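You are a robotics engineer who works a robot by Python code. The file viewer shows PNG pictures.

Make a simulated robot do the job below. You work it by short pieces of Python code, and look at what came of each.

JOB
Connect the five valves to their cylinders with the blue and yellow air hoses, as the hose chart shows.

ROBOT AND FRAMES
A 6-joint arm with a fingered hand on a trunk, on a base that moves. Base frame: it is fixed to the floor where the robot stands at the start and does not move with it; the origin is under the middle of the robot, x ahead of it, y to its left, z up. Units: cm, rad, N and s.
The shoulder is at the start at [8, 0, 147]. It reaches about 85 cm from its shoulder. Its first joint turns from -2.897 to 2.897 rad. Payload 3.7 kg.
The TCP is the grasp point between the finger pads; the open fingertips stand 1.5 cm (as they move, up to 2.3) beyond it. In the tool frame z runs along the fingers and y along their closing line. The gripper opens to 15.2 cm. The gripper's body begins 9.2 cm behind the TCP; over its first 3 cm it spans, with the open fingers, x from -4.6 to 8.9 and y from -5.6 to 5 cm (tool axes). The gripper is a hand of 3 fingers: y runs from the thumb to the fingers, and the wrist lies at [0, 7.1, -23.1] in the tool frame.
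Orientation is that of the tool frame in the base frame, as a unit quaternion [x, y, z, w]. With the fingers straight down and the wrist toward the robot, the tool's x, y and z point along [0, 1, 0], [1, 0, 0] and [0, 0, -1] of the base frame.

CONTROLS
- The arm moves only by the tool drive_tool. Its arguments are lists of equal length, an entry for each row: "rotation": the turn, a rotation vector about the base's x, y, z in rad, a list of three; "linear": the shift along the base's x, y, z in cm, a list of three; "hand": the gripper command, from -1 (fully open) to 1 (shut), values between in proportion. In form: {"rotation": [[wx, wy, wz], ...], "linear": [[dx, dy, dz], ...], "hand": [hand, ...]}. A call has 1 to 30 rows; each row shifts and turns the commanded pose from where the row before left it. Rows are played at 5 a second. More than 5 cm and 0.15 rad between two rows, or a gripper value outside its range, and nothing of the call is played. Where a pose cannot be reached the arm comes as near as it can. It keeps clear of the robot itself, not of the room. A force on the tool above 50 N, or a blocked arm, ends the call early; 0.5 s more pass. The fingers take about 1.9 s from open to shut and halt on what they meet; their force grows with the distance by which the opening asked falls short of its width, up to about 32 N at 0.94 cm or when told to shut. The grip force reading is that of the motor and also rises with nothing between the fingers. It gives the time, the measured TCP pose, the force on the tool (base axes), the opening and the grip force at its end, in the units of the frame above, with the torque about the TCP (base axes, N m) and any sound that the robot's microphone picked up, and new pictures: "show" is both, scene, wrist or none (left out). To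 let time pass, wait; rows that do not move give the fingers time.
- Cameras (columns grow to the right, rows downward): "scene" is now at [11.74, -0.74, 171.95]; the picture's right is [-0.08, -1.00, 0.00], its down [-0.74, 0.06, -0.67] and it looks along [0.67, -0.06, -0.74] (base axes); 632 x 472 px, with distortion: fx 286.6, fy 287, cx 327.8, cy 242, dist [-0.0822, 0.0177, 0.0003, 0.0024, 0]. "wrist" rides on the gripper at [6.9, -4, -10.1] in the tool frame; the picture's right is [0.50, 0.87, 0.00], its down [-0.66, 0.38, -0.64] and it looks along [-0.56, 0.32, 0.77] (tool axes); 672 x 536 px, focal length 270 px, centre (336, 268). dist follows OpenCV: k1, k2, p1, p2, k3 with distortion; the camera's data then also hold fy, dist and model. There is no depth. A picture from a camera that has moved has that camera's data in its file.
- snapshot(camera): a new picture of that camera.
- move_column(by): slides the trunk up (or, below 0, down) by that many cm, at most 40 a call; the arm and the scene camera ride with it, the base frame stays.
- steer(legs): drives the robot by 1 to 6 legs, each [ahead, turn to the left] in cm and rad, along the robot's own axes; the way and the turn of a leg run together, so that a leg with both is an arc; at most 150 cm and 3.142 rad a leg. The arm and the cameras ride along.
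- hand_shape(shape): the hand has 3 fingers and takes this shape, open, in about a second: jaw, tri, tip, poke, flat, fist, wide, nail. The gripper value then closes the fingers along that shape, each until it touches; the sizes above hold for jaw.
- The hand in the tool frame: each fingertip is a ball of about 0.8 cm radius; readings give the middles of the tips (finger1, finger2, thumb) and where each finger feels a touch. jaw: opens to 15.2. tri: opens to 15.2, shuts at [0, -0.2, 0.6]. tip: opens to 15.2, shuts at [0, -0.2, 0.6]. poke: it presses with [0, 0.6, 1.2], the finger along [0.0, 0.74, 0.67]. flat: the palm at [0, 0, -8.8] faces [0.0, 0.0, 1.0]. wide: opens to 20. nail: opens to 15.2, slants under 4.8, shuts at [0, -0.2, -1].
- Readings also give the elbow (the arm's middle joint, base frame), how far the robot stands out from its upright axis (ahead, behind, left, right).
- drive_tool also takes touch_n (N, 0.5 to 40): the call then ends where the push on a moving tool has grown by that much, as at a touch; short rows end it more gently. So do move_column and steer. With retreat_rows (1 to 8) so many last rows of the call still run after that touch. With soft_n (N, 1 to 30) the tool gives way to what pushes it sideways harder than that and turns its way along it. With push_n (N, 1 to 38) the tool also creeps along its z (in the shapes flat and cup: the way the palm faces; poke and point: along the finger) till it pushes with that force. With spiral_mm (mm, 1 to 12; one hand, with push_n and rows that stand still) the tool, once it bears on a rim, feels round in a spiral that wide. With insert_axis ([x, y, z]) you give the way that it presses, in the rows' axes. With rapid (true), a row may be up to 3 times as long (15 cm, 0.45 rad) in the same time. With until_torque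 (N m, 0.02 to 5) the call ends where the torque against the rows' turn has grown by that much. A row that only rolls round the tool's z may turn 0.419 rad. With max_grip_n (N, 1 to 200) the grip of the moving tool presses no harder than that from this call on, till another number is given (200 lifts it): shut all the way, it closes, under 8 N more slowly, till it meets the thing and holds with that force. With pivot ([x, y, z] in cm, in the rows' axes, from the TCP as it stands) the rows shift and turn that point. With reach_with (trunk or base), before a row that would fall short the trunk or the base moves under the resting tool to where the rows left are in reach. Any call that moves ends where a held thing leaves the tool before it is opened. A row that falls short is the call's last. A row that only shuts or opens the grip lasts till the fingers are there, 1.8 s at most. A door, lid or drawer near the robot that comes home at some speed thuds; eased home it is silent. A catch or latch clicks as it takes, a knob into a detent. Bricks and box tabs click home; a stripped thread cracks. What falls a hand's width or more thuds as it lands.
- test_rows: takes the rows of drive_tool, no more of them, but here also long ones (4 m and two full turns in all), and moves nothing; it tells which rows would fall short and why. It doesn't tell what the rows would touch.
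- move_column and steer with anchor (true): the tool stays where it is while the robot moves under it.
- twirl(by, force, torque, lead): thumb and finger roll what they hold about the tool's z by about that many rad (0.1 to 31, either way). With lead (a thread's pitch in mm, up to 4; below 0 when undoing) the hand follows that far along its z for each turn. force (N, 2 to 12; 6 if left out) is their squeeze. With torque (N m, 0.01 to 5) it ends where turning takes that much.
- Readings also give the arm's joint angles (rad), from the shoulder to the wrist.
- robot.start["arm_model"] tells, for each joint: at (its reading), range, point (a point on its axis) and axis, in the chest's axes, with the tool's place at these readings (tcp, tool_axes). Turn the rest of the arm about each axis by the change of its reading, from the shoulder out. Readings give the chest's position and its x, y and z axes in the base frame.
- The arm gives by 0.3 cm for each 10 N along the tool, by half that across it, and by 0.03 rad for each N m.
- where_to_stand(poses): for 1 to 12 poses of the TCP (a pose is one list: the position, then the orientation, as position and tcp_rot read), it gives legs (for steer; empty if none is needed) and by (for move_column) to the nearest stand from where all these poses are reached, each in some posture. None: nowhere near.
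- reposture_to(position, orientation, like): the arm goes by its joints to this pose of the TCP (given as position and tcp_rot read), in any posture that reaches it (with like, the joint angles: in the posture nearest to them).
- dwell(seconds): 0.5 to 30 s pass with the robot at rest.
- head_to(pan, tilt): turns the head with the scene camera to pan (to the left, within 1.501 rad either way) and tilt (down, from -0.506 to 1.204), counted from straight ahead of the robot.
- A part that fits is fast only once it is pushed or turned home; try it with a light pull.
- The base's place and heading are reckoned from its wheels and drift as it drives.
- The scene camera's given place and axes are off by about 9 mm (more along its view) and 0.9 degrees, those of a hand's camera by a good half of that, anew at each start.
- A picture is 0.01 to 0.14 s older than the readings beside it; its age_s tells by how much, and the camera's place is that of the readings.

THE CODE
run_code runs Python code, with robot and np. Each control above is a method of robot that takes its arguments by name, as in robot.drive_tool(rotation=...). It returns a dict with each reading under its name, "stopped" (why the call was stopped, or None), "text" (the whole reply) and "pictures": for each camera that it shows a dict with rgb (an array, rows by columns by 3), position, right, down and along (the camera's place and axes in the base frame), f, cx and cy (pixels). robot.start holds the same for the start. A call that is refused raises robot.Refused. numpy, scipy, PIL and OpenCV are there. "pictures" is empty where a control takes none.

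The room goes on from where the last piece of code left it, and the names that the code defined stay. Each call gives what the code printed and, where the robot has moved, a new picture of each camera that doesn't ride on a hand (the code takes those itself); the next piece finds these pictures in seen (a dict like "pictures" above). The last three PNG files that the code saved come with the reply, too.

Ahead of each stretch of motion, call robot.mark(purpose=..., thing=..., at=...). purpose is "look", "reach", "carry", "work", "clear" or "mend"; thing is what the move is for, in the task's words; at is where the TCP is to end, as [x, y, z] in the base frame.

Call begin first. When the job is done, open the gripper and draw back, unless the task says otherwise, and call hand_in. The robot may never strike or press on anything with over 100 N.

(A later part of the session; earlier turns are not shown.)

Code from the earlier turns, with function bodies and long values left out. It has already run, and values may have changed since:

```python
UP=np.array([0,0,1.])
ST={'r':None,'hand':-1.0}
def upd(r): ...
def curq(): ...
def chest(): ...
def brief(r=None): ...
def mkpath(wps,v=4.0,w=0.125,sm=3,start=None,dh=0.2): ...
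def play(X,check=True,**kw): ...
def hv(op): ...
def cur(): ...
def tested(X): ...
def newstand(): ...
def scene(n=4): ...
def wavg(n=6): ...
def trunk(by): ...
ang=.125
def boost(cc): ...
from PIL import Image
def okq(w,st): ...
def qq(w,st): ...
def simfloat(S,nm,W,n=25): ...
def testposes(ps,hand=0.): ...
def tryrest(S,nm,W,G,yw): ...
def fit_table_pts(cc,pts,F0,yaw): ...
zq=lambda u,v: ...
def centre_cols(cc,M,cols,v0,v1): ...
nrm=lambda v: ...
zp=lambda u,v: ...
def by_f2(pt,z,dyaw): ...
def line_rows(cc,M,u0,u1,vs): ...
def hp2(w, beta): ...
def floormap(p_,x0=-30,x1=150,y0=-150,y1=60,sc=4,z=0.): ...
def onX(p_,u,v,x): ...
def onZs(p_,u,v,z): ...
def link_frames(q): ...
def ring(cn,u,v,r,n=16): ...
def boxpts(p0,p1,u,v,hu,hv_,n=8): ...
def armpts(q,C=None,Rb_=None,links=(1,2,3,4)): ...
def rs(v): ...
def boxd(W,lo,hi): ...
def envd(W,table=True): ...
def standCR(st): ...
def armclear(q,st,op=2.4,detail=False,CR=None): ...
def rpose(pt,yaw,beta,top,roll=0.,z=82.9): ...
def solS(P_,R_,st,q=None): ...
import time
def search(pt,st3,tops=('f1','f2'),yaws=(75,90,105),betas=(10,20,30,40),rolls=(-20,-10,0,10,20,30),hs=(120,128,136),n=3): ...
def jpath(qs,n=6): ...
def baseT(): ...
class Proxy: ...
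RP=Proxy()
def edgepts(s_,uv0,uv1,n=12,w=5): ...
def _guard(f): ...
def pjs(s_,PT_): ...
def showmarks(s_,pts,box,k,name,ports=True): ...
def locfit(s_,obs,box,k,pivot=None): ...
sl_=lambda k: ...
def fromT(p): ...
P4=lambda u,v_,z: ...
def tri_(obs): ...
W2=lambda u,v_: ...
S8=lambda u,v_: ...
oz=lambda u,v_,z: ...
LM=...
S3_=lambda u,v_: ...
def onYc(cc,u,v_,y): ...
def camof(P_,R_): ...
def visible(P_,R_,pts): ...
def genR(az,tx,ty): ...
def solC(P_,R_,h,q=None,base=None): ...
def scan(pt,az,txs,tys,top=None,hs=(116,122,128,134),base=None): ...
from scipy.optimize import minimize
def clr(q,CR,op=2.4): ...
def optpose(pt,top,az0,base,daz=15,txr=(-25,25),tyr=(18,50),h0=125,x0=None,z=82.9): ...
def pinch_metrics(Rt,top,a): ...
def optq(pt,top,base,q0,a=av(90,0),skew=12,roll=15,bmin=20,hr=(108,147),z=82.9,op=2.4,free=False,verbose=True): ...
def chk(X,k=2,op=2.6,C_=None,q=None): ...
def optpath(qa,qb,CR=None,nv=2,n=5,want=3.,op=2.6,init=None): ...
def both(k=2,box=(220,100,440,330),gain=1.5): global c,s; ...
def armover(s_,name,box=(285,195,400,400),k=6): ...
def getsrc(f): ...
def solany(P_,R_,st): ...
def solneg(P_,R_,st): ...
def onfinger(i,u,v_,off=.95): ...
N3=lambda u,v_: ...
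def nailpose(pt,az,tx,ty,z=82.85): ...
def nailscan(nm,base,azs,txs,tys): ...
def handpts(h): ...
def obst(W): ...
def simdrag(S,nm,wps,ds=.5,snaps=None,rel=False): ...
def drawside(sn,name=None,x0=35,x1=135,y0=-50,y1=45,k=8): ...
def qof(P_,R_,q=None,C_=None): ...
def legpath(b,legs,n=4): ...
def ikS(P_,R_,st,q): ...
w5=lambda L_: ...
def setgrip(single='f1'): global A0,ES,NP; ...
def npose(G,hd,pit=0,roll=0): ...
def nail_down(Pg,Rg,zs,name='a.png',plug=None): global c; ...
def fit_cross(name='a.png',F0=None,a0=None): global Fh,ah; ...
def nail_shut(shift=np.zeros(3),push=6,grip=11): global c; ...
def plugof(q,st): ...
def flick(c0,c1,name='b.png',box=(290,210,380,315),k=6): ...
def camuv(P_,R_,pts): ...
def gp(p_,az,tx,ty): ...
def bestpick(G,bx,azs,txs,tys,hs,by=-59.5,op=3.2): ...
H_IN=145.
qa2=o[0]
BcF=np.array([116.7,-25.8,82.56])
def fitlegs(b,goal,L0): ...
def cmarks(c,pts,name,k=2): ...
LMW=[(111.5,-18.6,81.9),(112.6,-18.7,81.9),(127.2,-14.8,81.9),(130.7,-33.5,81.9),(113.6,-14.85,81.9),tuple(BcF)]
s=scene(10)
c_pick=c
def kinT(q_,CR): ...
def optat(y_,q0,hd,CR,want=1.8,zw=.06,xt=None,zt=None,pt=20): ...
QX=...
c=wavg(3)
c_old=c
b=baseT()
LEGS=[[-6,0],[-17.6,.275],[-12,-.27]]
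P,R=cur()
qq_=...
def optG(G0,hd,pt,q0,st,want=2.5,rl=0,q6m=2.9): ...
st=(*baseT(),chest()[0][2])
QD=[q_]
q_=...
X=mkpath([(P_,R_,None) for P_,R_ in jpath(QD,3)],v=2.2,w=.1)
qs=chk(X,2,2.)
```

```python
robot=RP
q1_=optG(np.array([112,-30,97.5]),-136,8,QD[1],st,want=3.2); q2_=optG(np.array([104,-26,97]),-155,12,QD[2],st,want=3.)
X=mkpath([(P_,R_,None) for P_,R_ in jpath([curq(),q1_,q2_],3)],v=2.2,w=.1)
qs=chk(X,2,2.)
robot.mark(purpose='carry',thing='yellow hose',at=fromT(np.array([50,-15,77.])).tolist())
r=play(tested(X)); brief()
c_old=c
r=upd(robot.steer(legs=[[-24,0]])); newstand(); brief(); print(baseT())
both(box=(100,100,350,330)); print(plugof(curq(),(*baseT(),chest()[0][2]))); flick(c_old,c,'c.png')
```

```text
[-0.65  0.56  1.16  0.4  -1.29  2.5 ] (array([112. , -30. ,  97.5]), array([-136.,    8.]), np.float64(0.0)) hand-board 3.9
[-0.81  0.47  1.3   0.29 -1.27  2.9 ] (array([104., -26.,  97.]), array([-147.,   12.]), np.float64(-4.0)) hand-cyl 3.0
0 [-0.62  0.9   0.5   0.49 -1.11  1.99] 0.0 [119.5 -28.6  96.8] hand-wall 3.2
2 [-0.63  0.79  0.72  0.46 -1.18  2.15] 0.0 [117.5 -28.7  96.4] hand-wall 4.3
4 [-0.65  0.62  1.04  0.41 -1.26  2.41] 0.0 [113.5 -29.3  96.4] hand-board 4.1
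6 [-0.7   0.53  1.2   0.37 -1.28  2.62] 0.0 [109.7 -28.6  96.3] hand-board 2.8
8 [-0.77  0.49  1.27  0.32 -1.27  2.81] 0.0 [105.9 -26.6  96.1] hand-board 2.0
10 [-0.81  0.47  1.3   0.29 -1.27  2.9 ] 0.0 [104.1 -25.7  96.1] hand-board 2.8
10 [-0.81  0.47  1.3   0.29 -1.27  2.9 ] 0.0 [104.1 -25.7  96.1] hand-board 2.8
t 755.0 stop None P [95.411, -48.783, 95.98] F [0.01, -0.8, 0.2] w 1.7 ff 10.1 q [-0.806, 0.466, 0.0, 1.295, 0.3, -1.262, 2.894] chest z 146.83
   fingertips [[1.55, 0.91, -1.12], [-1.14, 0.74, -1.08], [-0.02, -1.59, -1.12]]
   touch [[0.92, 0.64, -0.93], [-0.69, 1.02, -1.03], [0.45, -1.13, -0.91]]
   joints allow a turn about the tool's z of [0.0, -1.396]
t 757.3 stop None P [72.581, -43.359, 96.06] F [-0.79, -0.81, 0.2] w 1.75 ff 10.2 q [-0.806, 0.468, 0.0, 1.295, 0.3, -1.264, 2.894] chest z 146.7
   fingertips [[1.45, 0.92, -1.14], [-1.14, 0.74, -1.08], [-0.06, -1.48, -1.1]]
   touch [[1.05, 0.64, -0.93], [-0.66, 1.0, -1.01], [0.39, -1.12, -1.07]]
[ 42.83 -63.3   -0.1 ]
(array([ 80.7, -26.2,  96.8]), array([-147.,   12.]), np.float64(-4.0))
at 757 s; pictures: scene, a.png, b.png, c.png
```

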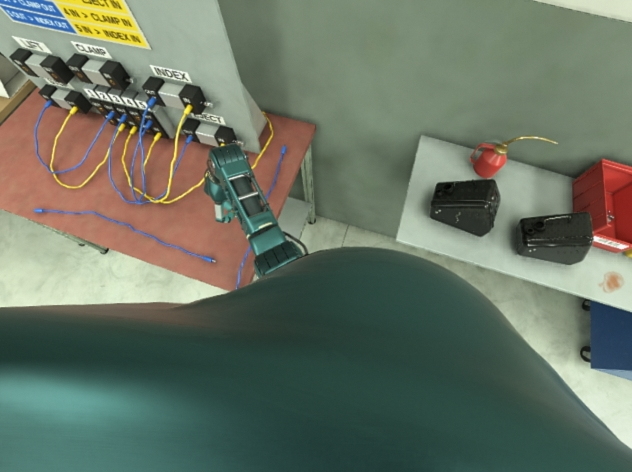

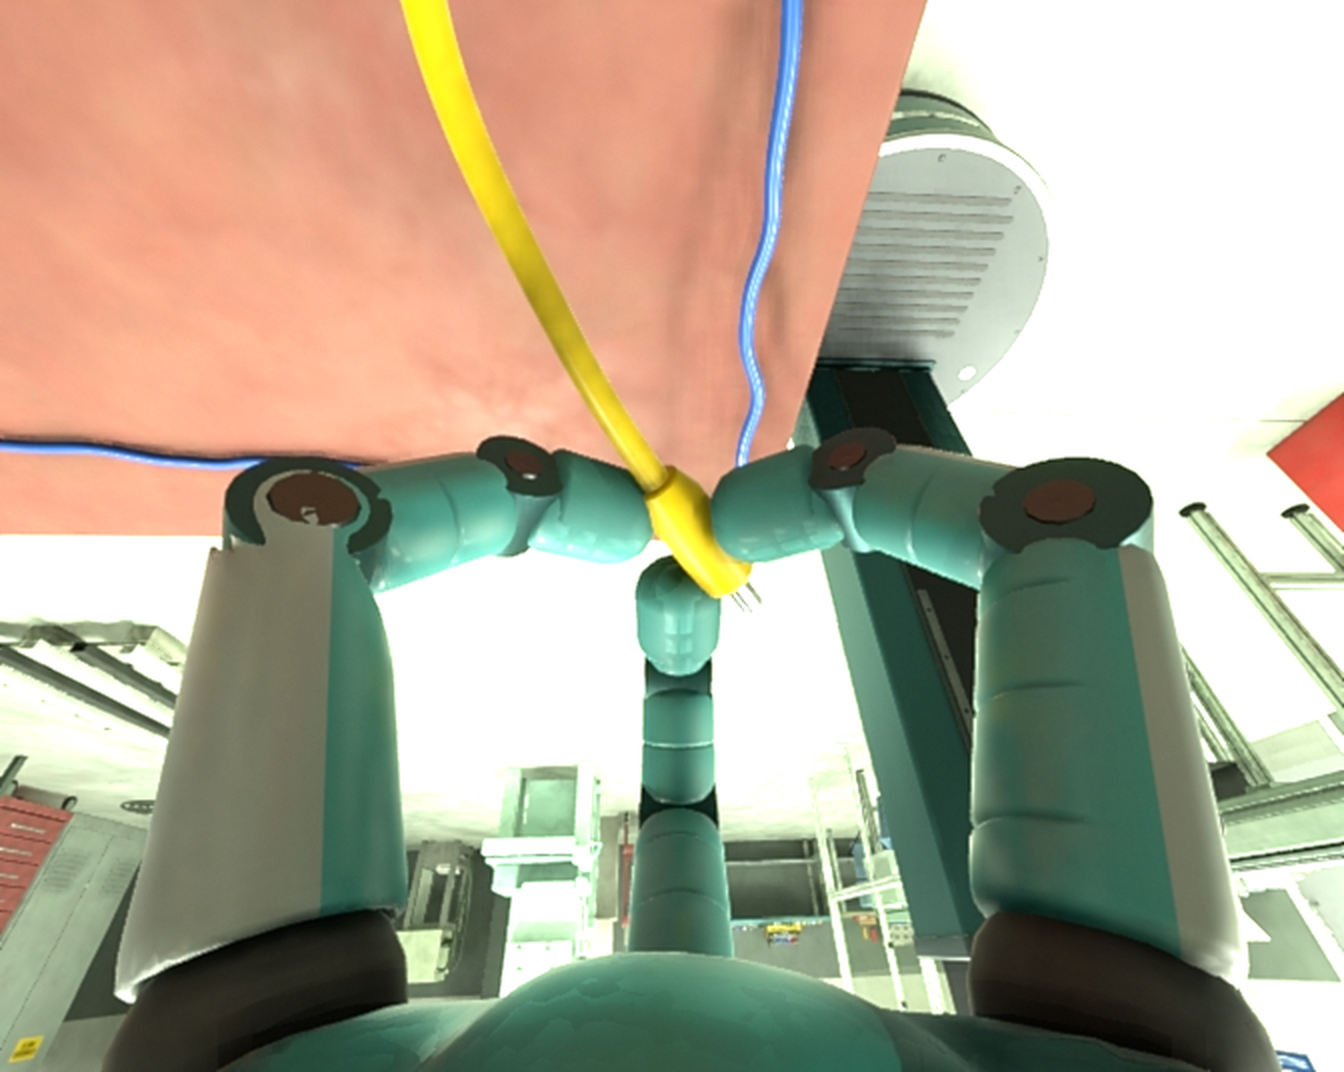

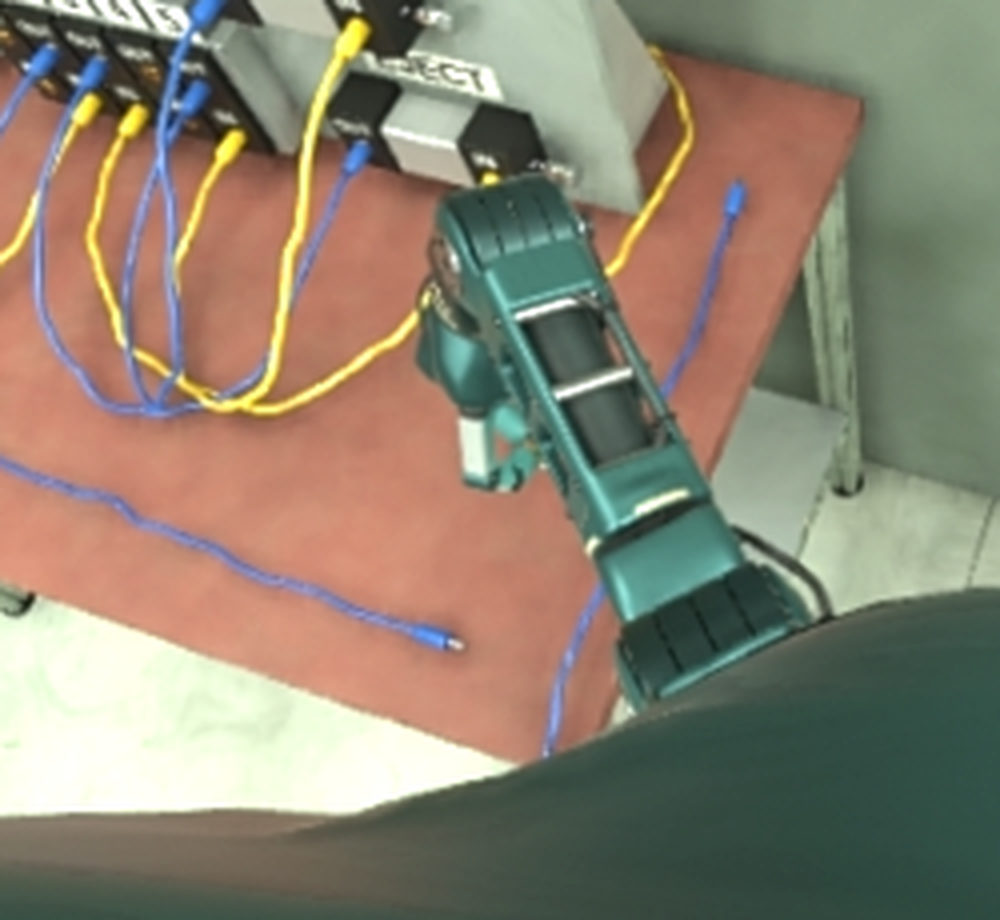

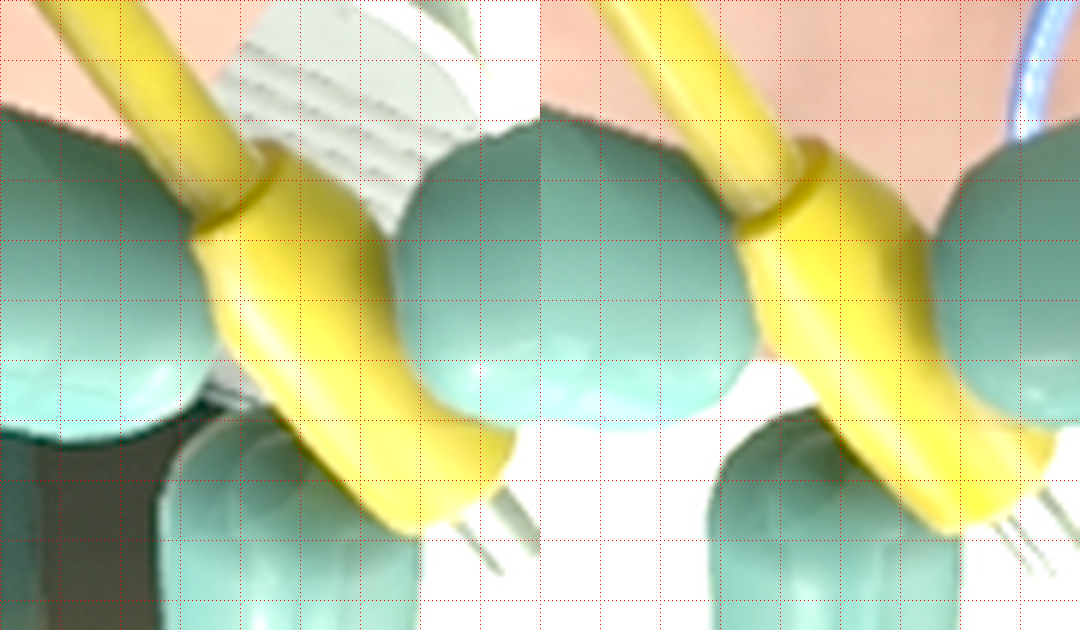

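```python
robot=RP
c_old=c
r=upd(robot.steer(legs=[[-27,0]])); newstand(); brief(); print(baseT())
both(box=(130,90,350,320)); print(plugof(curq(),(*baseT(),chest()[0][2]))); flick(c_old,c,'c.png')
```

```text
t 760.0 stop None P [46.387, -36.993, 95.91] F [0.29, 0.6, -0.2] w 1.74 ff 9.5 q [-0.806, 0.468, 0.0, 1.295, 0.3, -1.264, 2.894] chest z 146.77
   fingertips [[1.45, 0.92, -1.14], [-1.14, 0.74, -1.08], [-0.06, -1.48, -1.1]]
   touch [[1.02, 0.59, -0.97], [-0.68, 0.97, -1.02], [0.51, -1.08, -0.97]]
[ 16.21 -62.96  -0.56]
(array([ 54.4, -26.1,  96.9]), array([-147.,   12.]), np.float64(-4.0))
at 760 s; pictures: scene, a.png, b.png, c.png
```

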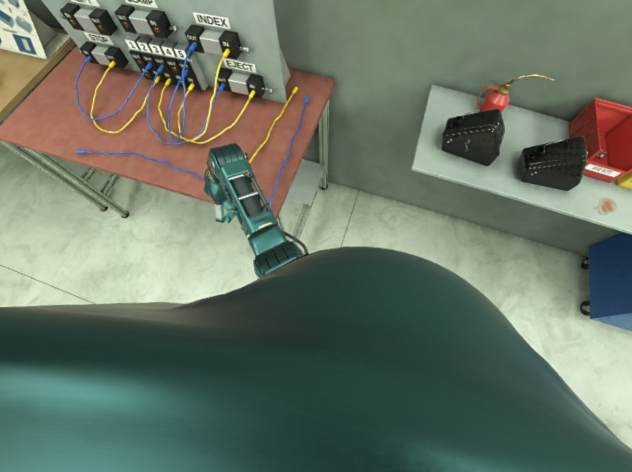

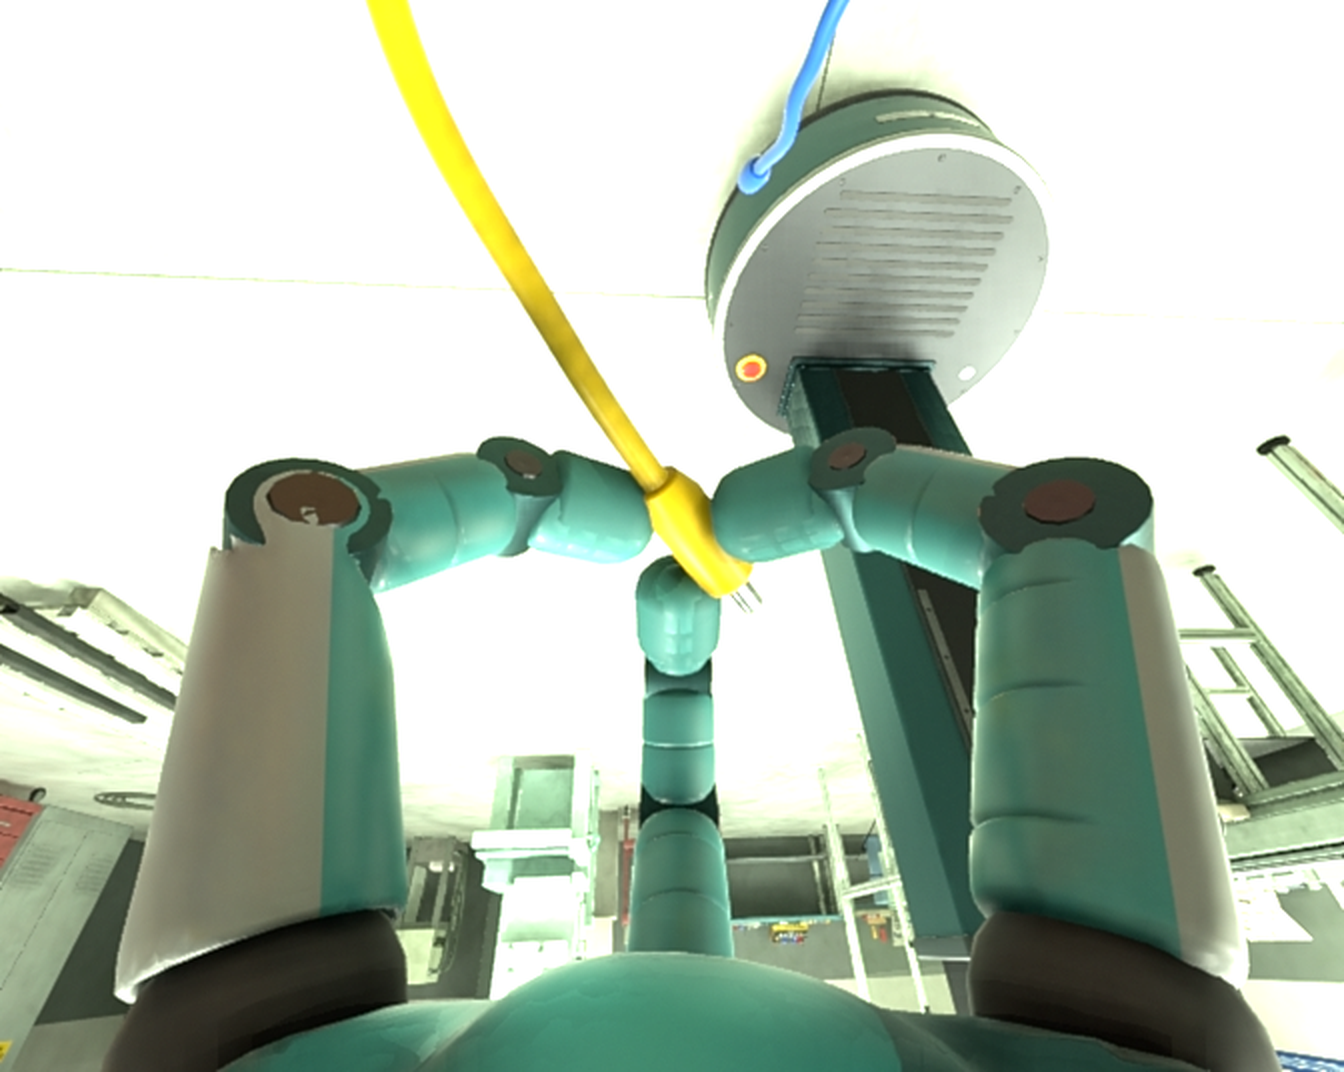

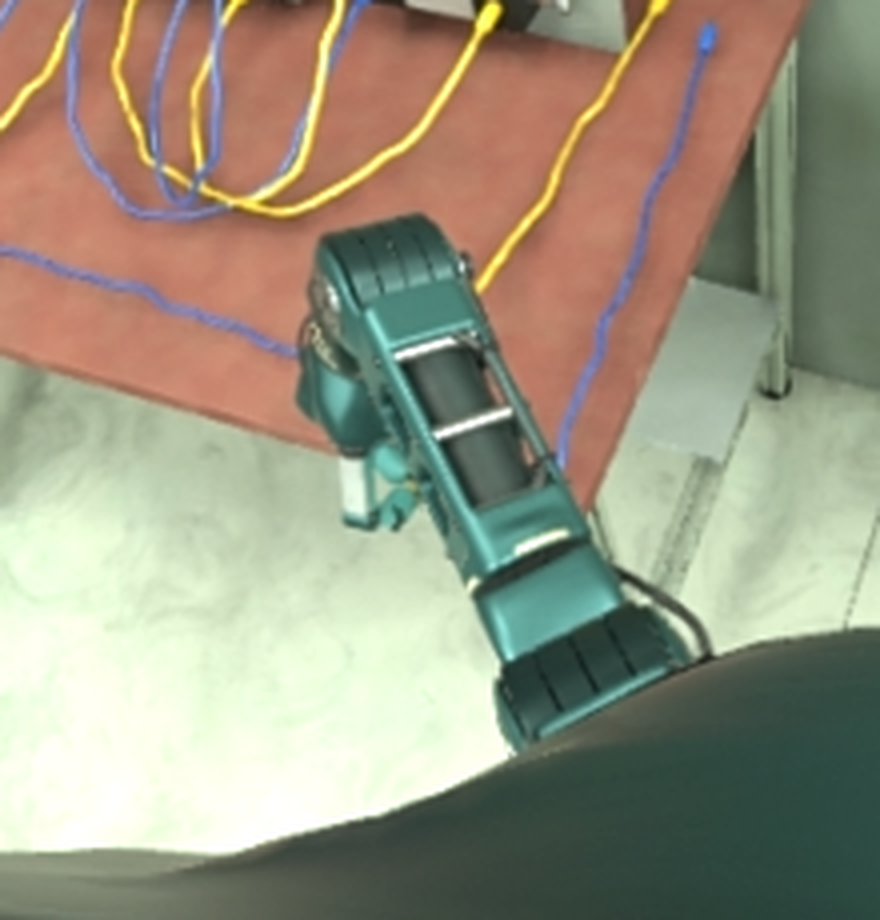

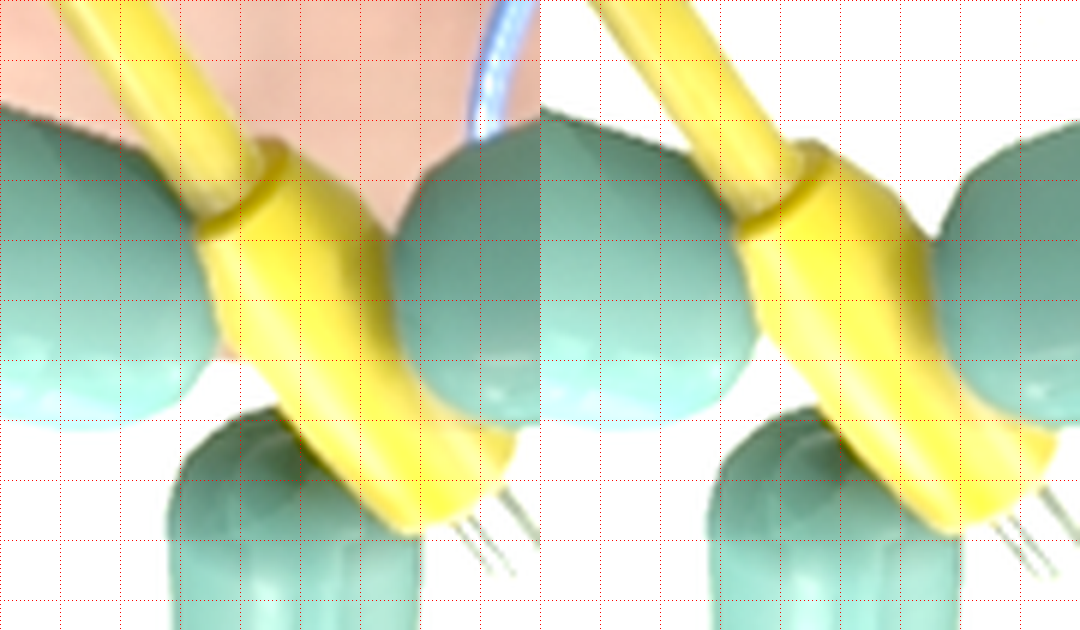

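```python
robot=RP
box=(190,60,350,220);k=6
showmarks(s,LM+[tuple(BcF),(61.5,-33.3,81.9),(68.4,-19.5,82.5)],box,k,'a.png')
for uv in [(296.5,87.5),(293,94),(272,125),(250,162)]: print(onZs(s,*uv,82.4).round(1))
st=(*baseT(),chest()[0][2])
q1_=optG(np.array([53,-18.,95]),-160,0,curq(),st); st2=(*baseT(),129.5); q2_=optG(np.array([51.5,-17,77.5]),-160,-22,q1_,st2)
```

```text
[119.7 -20.9  82.4]
[115.7 -20.8  82.4]
[ 97.8 -18.6  82.4]
[ 79.3 -17.2  82.4]
[-0.91  0.46  1.17  0.36 -0.86  2.9 ] (array([ 53., -18.,  95.]), array([-148.,   -0.]), np.float64(-13.0)) cam-table 19.9
[-1.01  0.23  1.36  0.25 -0.43  2.9 ] (array([ 51.5, -17. ,  77.5]), array([-150.,  -22.]), np.float64(-16.0)) cam-table 4.1
at 760 s; pictures: a.png
```

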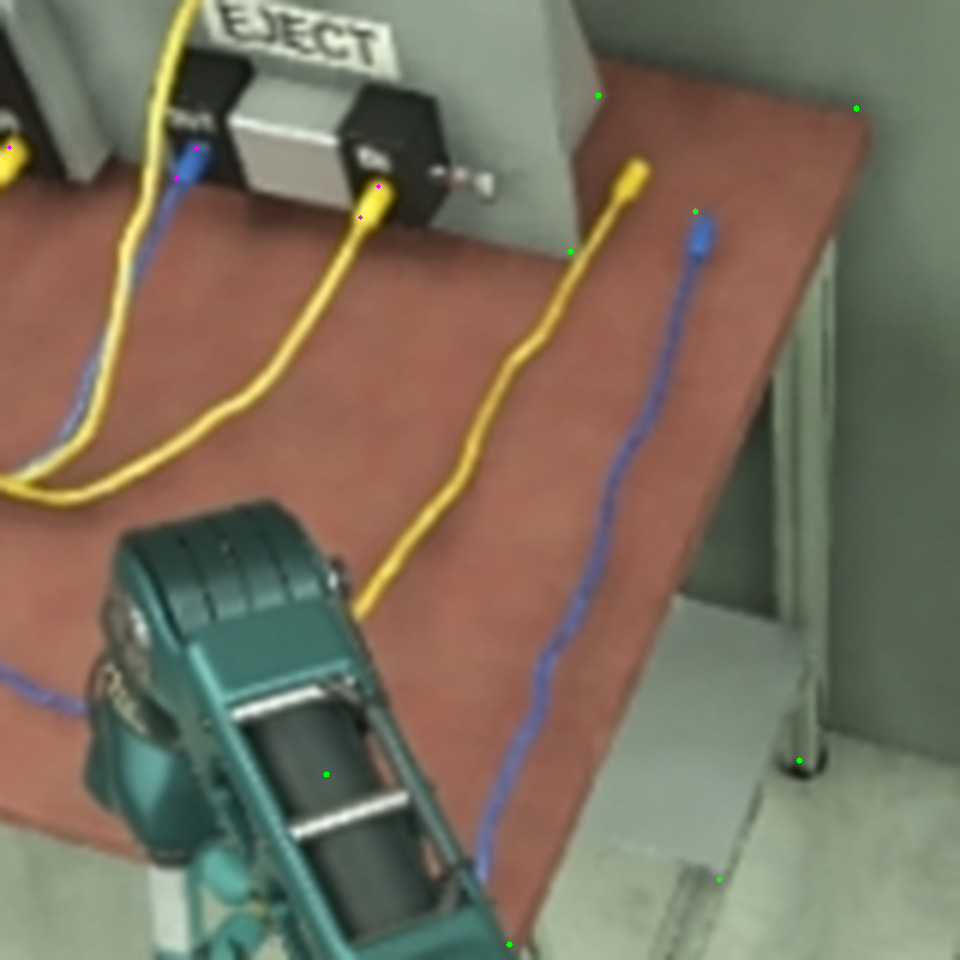

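```python
robot=RP
q1_=optG(np.array([53,-19.,95]),-160,0,curq(),st); q2_=optG(np.array([51.3,-18,77.]),-160,-22,q1_,st2)
X=mkpath([(P_,R_,None) for P_,R_ in jpath([curq(),q1_],3)],v=2.2,w=.1)
robot.mark(purpose='carry',thing='yellow hose',at=fromT(np.array([51.3,-18,77.])).tolist())
r=play(tested(X)); r=trunk(-15.3)
st=(*baseT(),chest()[0][2]); q2_=optG(np.array([51.3,-18,77.]),-160,-22,curq(),st)
X=mkpath([(P_,R_,None) for P_,R_ in jpath([curq(),q2_],3)],v=2.,w=.1); chk(X,2,2.)
r=play(tested(X)); brief()
both(box=(150,60,370,300))
```

```text
[-0.9   0.43  1.21  0.35 -0.89  2.9 ] (array([ 53., -19.,  95.]), array([-148.,   -0.]), np.float64(-12.0)) cam-table 20.0
[-1.01  0.2   1.38  0.25 -0.43  2.9 ] (array([ 51.3, -18. ,  77. ]), array([-150.,  -22.]), np.float64(-16.0)) cam-table 3.7
t 764.3 stop None P [46.603, -29.699, 78.85] F [0.29, 0.6, 0.1] w 1.73 ff 10.3 q [-0.904, 0.426, 0.0, 1.23, 0.351, -0.888, 2.904] chest z 131.55
   fingertips [[1.45, 0.92, -1.14], [-1.14, 0.74, -1.08], [-0.06, -1.48, -1.1]]
   touch [[1.04, 0.61, -1.01], [-0.73, 1.0, -1.0], [0.4, -1.07, -0.97]]
[-1.02  0.22  1.29  0.25 -0.35  2.9 ] (array([ 51.3, -18. ,  77. ]), array([-151.,  -22.]), np.float64(-15.0)) cam-table 3.7
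0 [-0.9   0.42  1.24  0.35 -0.89  2.9 ] 0.0 [ 52.3 -18.4  79. ] cam-table 4.8
2 [-0.93  0.37  1.26  0.33 -0.76  2.9 ] 0.0 [ 52.1 -17.8  78. ] cam-table 4.4
4 [-0.99  0.26  1.28  0.28 -0.49  2.9 ] 0.0 [ 51.5 -17.1  76.6] cam-table 3.8
6 [-1.02  0.22  1.28  0.25 -0.35  2.9 ] 0.0 [ 51.  -16.9  76.2] cam-table 3.7
6 [-1.02  0.22  1.28  0.25 -0.35  2.9 ] 0.0 [ 51.  -16.9  76.2] cam-table 3.7
t 766.0 stop None P [45.93, -28.128, 76.19] F [0.2, 0.3, -0.1] w 1.74 ff 10.3 q [-1.011, 0.22, 0.0, 1.283, 0.267, -0.354, 2.882] chest z 131.54
   fingertips [[1.45, 0.92, -1.14], [-1.14, 0.74, -1.08], [-0.06, -1.48, -1.1]]
   touch [[0.97, 0.55, -0.95], [-0.62, 0.99, -1.06], [0.45, -1.15, -1.08]]
   joints allow a turn about the tool's z of [0.0, 0.0]
at 766 s; pictures: scene, a.png, b.png
```

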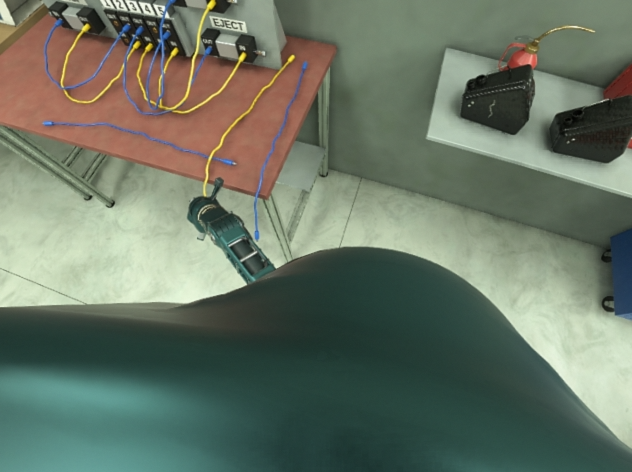

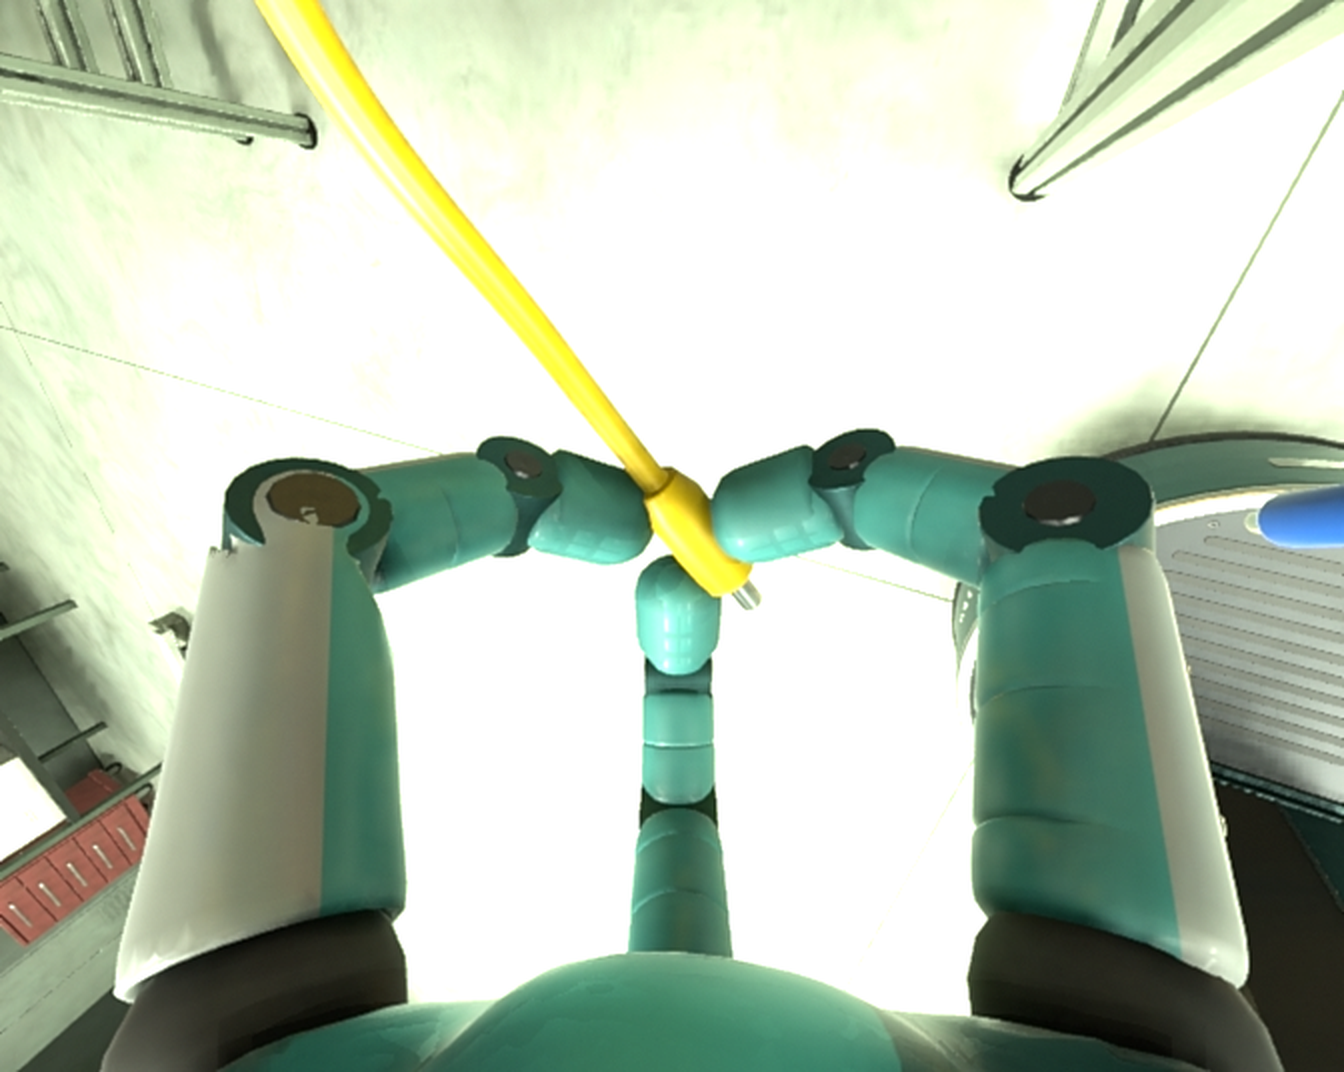

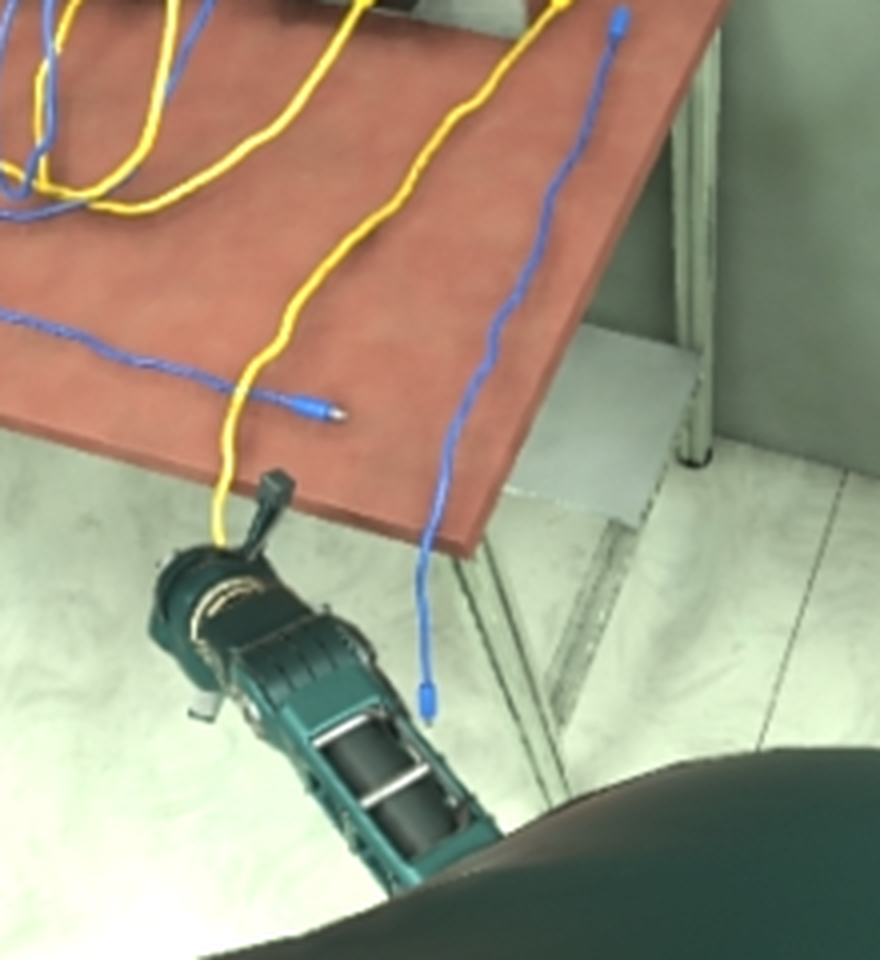

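```python
robot=RP
P,R=cur()
robot.mark(purpose='clear',thing='yellow hose',at=(P+13.5*UP).tolist())
r=upd(robot.drive_tool(rotation=[[0,0,0]]*4,linear=[[0,0,0]]*4,hand=[hv(3.2)]*4)); ST['hand']=hv(3.2); brief()
c=wavg(3); Image.fromarray(boost(c)['rgb']).resize((1008,804),Image.LANCZOS).save('c.png')
```

```text
t 767.8 stop None P [45.951, -28.138, 76.17] F [0.11, -0.8, 0.4] w 3.18 ff 0.0 q [-1.009, 0.22, 0.0, 1.281, 0.267, -0.356, 2.882] chest z 131.54
   mean force [-0.06, 0.12, 0.01]
   fingertips [[2.01, 1.18, -1.05], [-2.07, 1.09, -1.02], [0.06, -2.35, -0.96]]
   joints allow a turn about the tool's z of [0.0, 0.0]
at 768 s; pictures: scene, c.png
```

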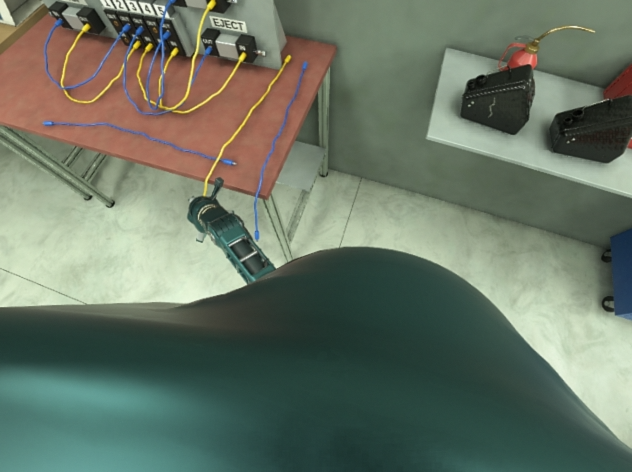

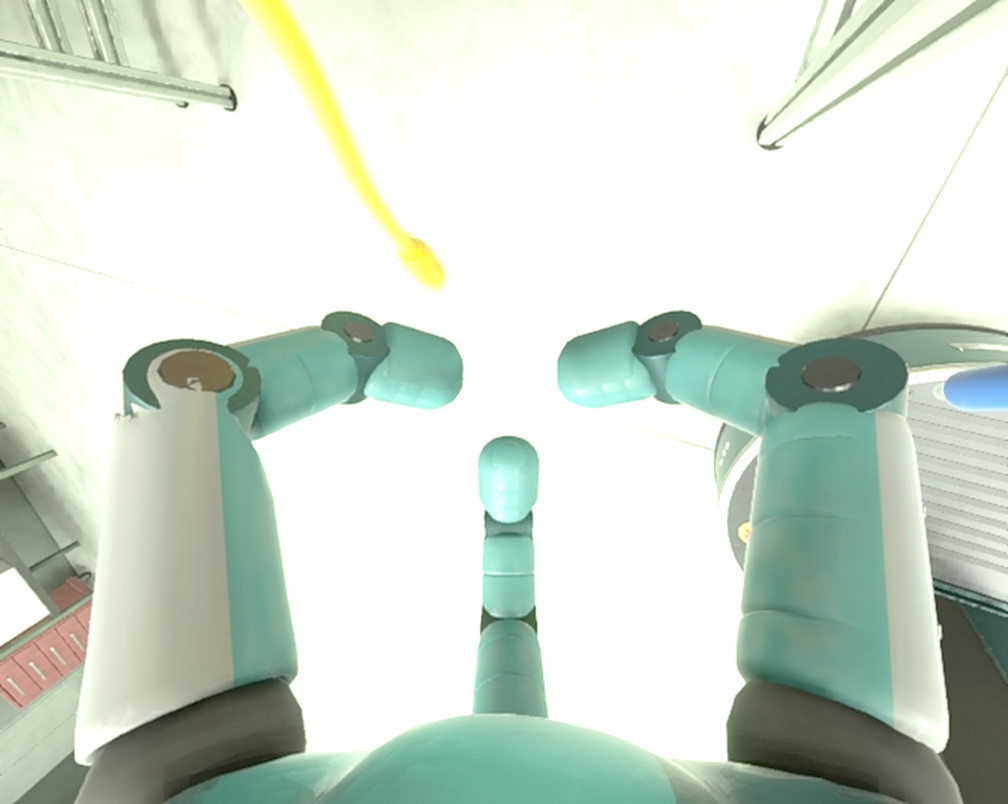

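```python
robot=RP
YaG=np.array([117.0,-4.4])
t0=time.time()
for bx in (101,103.3):
    out=bestpick(YaG,bx,(-75,-68,-61,-54),(7,9,11,13,15),(0,3,6),(130,132,134,136))
    for tx in (7,9,11,13,15):
        o=[x for x in out if x[3]==tx][:2]
        for x in o: print(bx,x)
print(time.time()-t0)
```

```text
101 (np.float64(-0.5), 'arm-gusset', -61, 7, 3, 130, [-1.3, 0.64, 1.03, 0.64, -1.16, 2.29])
101 (np.float64(-0.5), 'arm-gusset', -61, 7, 3, 132, [-1.3, 0.65, 0.95, 0.66, -1.1, 2.24])
101 (np.float64(-0.0), 'hand-board', -54, 9, 3, 134, [-1.27, 0.71, 0.74, 0.8, -1.08, 2.0])
101 (np.float64(-0.0), 'hand-board', -54, 9, 3, 136, [-1.27, 0.75, 0.57, 0.85, -1.0, 1.89])
101 (np.float64(0.2), 'arm-gusset', -54, 11, 6, 132, [-1.25, 0.65, 0.91, 0.83, -1.14, 2.04])
101 (np.float64(0.2), 'hand-board', -54, 11, 6, 134, [-1.25, 0.67, 0.79, 0.86, -1.08, 1.96])
101 (np.float64(0.6), 'arm-gusset', -61, 13, 3, 134, [-1.25, 0.71, 0.73, 0.83, -1.04, 2.1])
101 (np.float64(0.5), 'arm-gusset', -61, 13, 0, 134, [-1.26, 0.77, 0.61, 0.81, -1.04, 2.09])
101 (np.float64(0.8), 'arm-gusset', -61, 15, 0, 132, [-1.25, 0.76, 0.71, 0.81, -1.12, 2.16])
101 (np.float64(0.8), 'hand-board', -61, 15, 0, 134, [-1.25, 0.8, 0.54, 0.86, -1.03, 2.05])
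103.3 (np.float64(-0.4), 'arm-gusset', -54, 7, 0, 136, [-1.33, 0.76, 0.58, 0.76, -0.99, 1.99])
103.3 (np.float64(-0.5), 'arm-gusset', -54, 7, 0, 132, [-1.33, 0.7, 0.86, 0.68, -1.16, 2.16])
103.3 (np.float64(-0.0), 'hand-board', -54, 9, 3, 134, [-1.31, 0.67, 0.81, 0.77, -1.08, 2.06])
103.3 (np.float64(-0.0), 'hand-board', -54, 9, 3, 136, [-1.31, 0.71, 0.66, 0.82, -1.0, 1.97])
103.3 (np.float64(0.2), 'arm-gusset', -61, 11, 0, 136, [-1.32, 0.76, 0.58, 0.79, -0.95, 2.09])
103.3 (np.float64(0.2), 'hand-board', -54, 11, 6, 134, [-1.3, 0.63, 0.86, 0.84, -1.07, 2.02])
103.3 (np.float64(0.7), 'hand-board', -61, 13, 0, 136, [-1.3, 0.78, 0.51, 0.85, -0.94, 2.05])
103.3 (np.float64(0.6), 'arm-gusset', -61, 13, 3, 136, [-1.3, 0.7, 0.66, 0.85, -0.95, 2.07])
103.3 (np.float64(0.8), 'hand-board', -61, 15, 0, 132, [-1.29, 0.72, 0.79, 0.79, -1.11, 2.22])
103.3 (np.float64(0.8), 'hand-board', -61, 15, 0, 134, [-1.29, 0.75, 0.65, 0.83, -1.04, 2.13])
3.6931827068328857
at 768 s; pictures: none, as the robot has not moved
```

```python
robot=RP
r=trunk(H_IN-chest()[0][2])
b=baseT(); print(b)
X=mkpath([(P_,R_,None) for P_,R_ in jpath([curq(),np.array([-1.05,.15,1.85,.33,-1.05,2.7]),qa2],4)],v=3.5,w=.14); qs=chk(X,3,3.2)
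for bb in legpath((66,-63.6,0),[[13.7,.277],[17.6,-.277],[5.5,0]],3):
    o=clr(qa2,standCR((*bb,H_IN)),3.2); k=min(o,key=o.get); print(bb.round(1),plugof(qa2,(*bb,H_IN))[0],k,round(o[k],1))
s=scene(4); box=(170,50,330,260); showmarks(s,LM+[tuple(BcF),(61.5,-33.3,81.9),(68.4,-19.5,82.5)],box,5,'a.png')
```

```text
t 771.4 stop None P [45.91, -28.079, 89.68] F [1.3, 0.02, 0.5] w 3.18 ff 0.0 q [-1.011, 0.22, 0.0, 1.285, 0.262, -0.358, 2.889] chest z 144.92
   fingertips [[2.01, 1.18, -1.05], [-2.07, 1.09, -1.02], [0.06, -2.35, -0.96]]
[ 16.21 -62.96  -0.56]
0 [-1.01  0.22  1.29  0.27 -0.36  2.88] 0.0 [ 51.1 -16.9  89.7] cam-table 17.1
3 [-1.03  0.17  1.62  0.3  -0.76  2.77] 0.0 [ 47.4 -18.2  95.4] cam-table 23.2
6 [-1.08  0.1   2.03  0.37 -1.23  2.63] 0.0 [ 41.1 -22.9 101.9] cam-table 30.3
9 [-1.14 -0.    2.4   0.44 -1.61  2.5 ] 0.0 [ 34.8 -29.7 106.5] cam-table 35.2
11 [-1.17 -0.03  2.52  0.47 -1.73  2.46] 0.0 [ 33.1 -32.4 107.9] cam-table 36.6
[ 70.6 -63.4   5.3] [ 84.8 -31.7 109. ] hand-cyl 19.6
[ 75.1 -62.8  10.6] [ 86.3 -29.9 109. ] hand-cyl 17.3
[ 79.5 -61.7  15.9] [ 87.7 -27.9 109. ] hand-cyl 14.6
[ 85.2 -60.4  10.6] [ 96.5 -27.5 109. ] hand-cyl 10.5
[ 91.  -59.6   5.3] [105.3 -27.9 109. ] hand-board 3.8
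[ 96.9 -59.3   0. ] [114. -29. 109.] hand-board 4.6
[ 98.7 -59.3   0. ] [115.8 -29.  109. ] hand-board 4.5
[100.6 -59.3   0. ] [117.7 -29.  109. ] hand-board 4.7
[102.4 -59.3   0. ] [119.5 -29.  109. ] hand-board 5.4
at 771 s; pictures: scene, a.png
```

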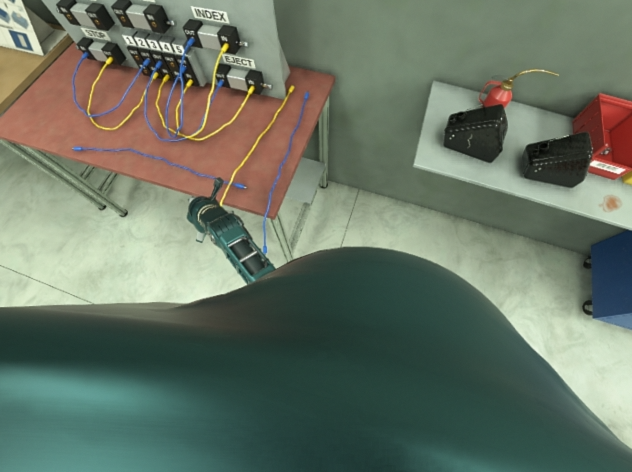

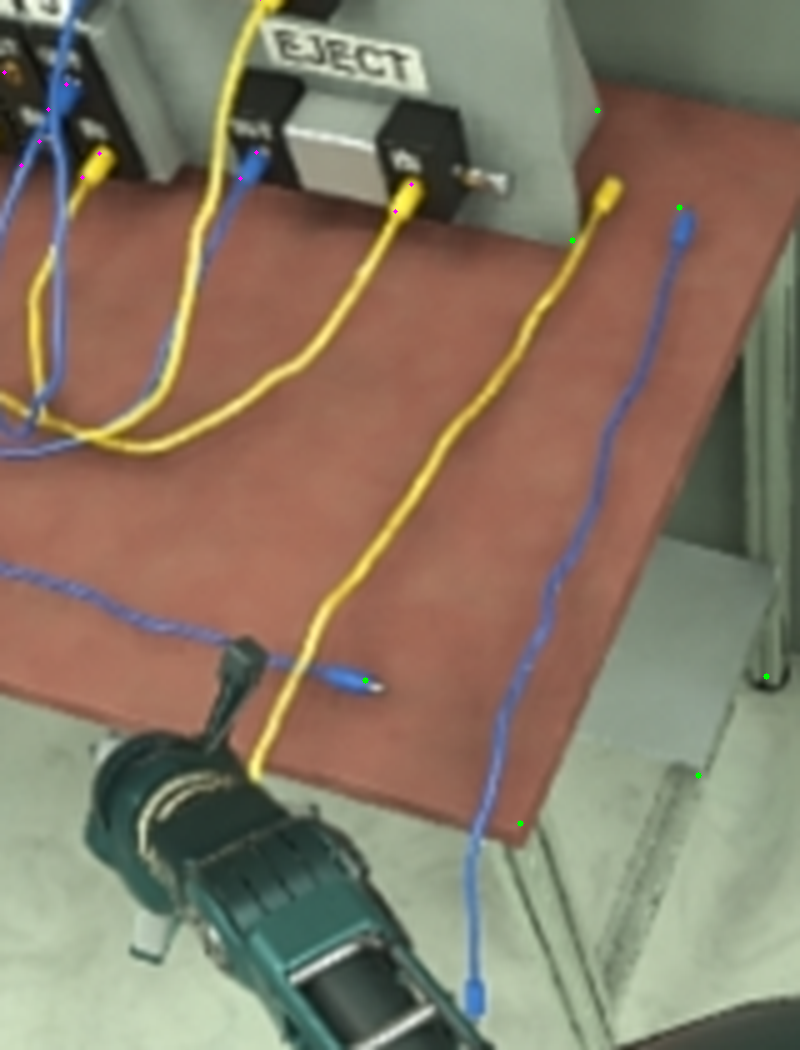

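```python
robot=RP
robot.mark(purpose='reach',thing='last yellow hose behind the board',at=nailpose(YaG,-61,13,2)[0].tolist())
r=play(tested(X)); brief()
s=scene(4); s_stage=s; Image.fromarray(s['rgb']).crop((150,50,350,290)).resize((1000,1200),Image.LANCZOS).save('b.png')
print(baseT())
```

```text
t 774.0 stop None P [24.727, -39.213, 107.85] F [-1.01, 0.49, 0.3] w 3.18 ff 0.0 q [-1.169, -0.037, 0.0, 2.522, 0.461, -1.73, 2.454] chest z 144.92
   fingertips [[2.01, 1.18, -1.05], [-2.07, 1.09, -1.02], [0.06, -2.35, -0.96]]
   joints allow a turn about the tool's z of [0.524, -0.349]
[ 16.21 -62.96  -0.56]
at 774 s; pictures: scene, b.png
```

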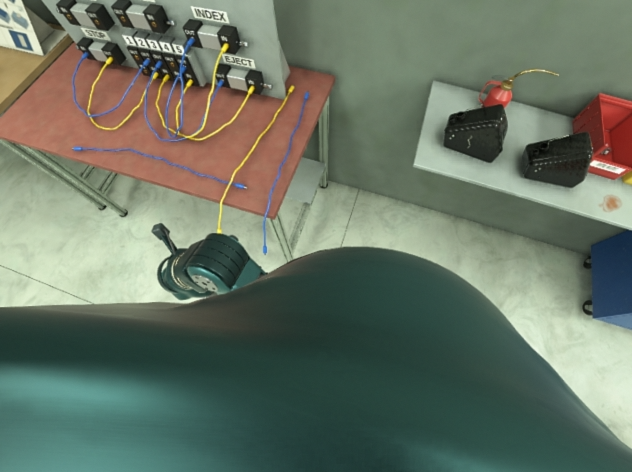

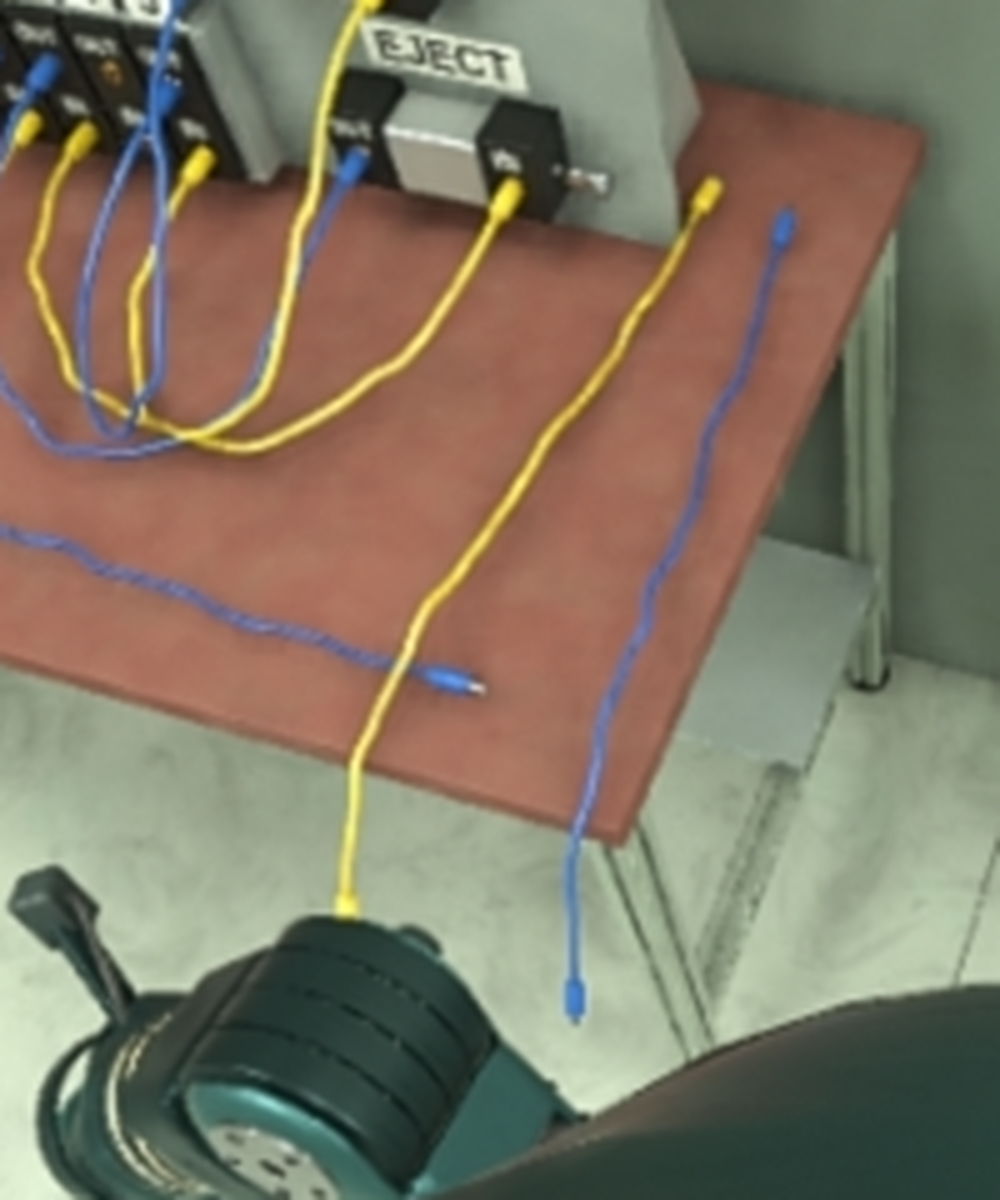

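```python
robot=RP
b=baseT(); b1=legpath(b,[[50,0]])[-1]
L=fitlegs(b1,[102.5,-59.8,0],[[13.5,.29],[17.6,-.278],[6,0]]); print(b1,L)
r=upd(robot.steer(legs=[[50,0],L[0]])); newstand(); brief(); print(baseT())
s=scene(4); c=wavg(3); box=(130,110,400,300); showmarks(s,LM+[tuple(BcF)],box,4,'b.png')
cmarks(c,LMW+[(61.5,-33.3,81.9),(68.4,-19.5,82.5),(80,-33.4,81.9),(90,-33.4,81.9),(70,-33.4,81.9),(61.5,-10,81.9)],'a.png')
```

```text
[ 66.21 -63.45  -0.56] [[12.99, 0.2534], [17.6, -0.2437], [6, 0]]
t 778.4 stop None P [79.983, -46.984, 107.92] F [0.6, 0.11, 0.2] w 3.18 ff 0.1 q [-1.166, -0.031, 0.0, 2.519, 0.463, -1.731, 2.454] chest z 144.97
   fingertips [[2.01, 1.18, -1.05], [-2.07, 1.09, -1.02], [0.06, -2.35, -0.96]]
[ 80.12 -61.37  14.17]
at 778 s; pictures: scene, b.png, a.png
```

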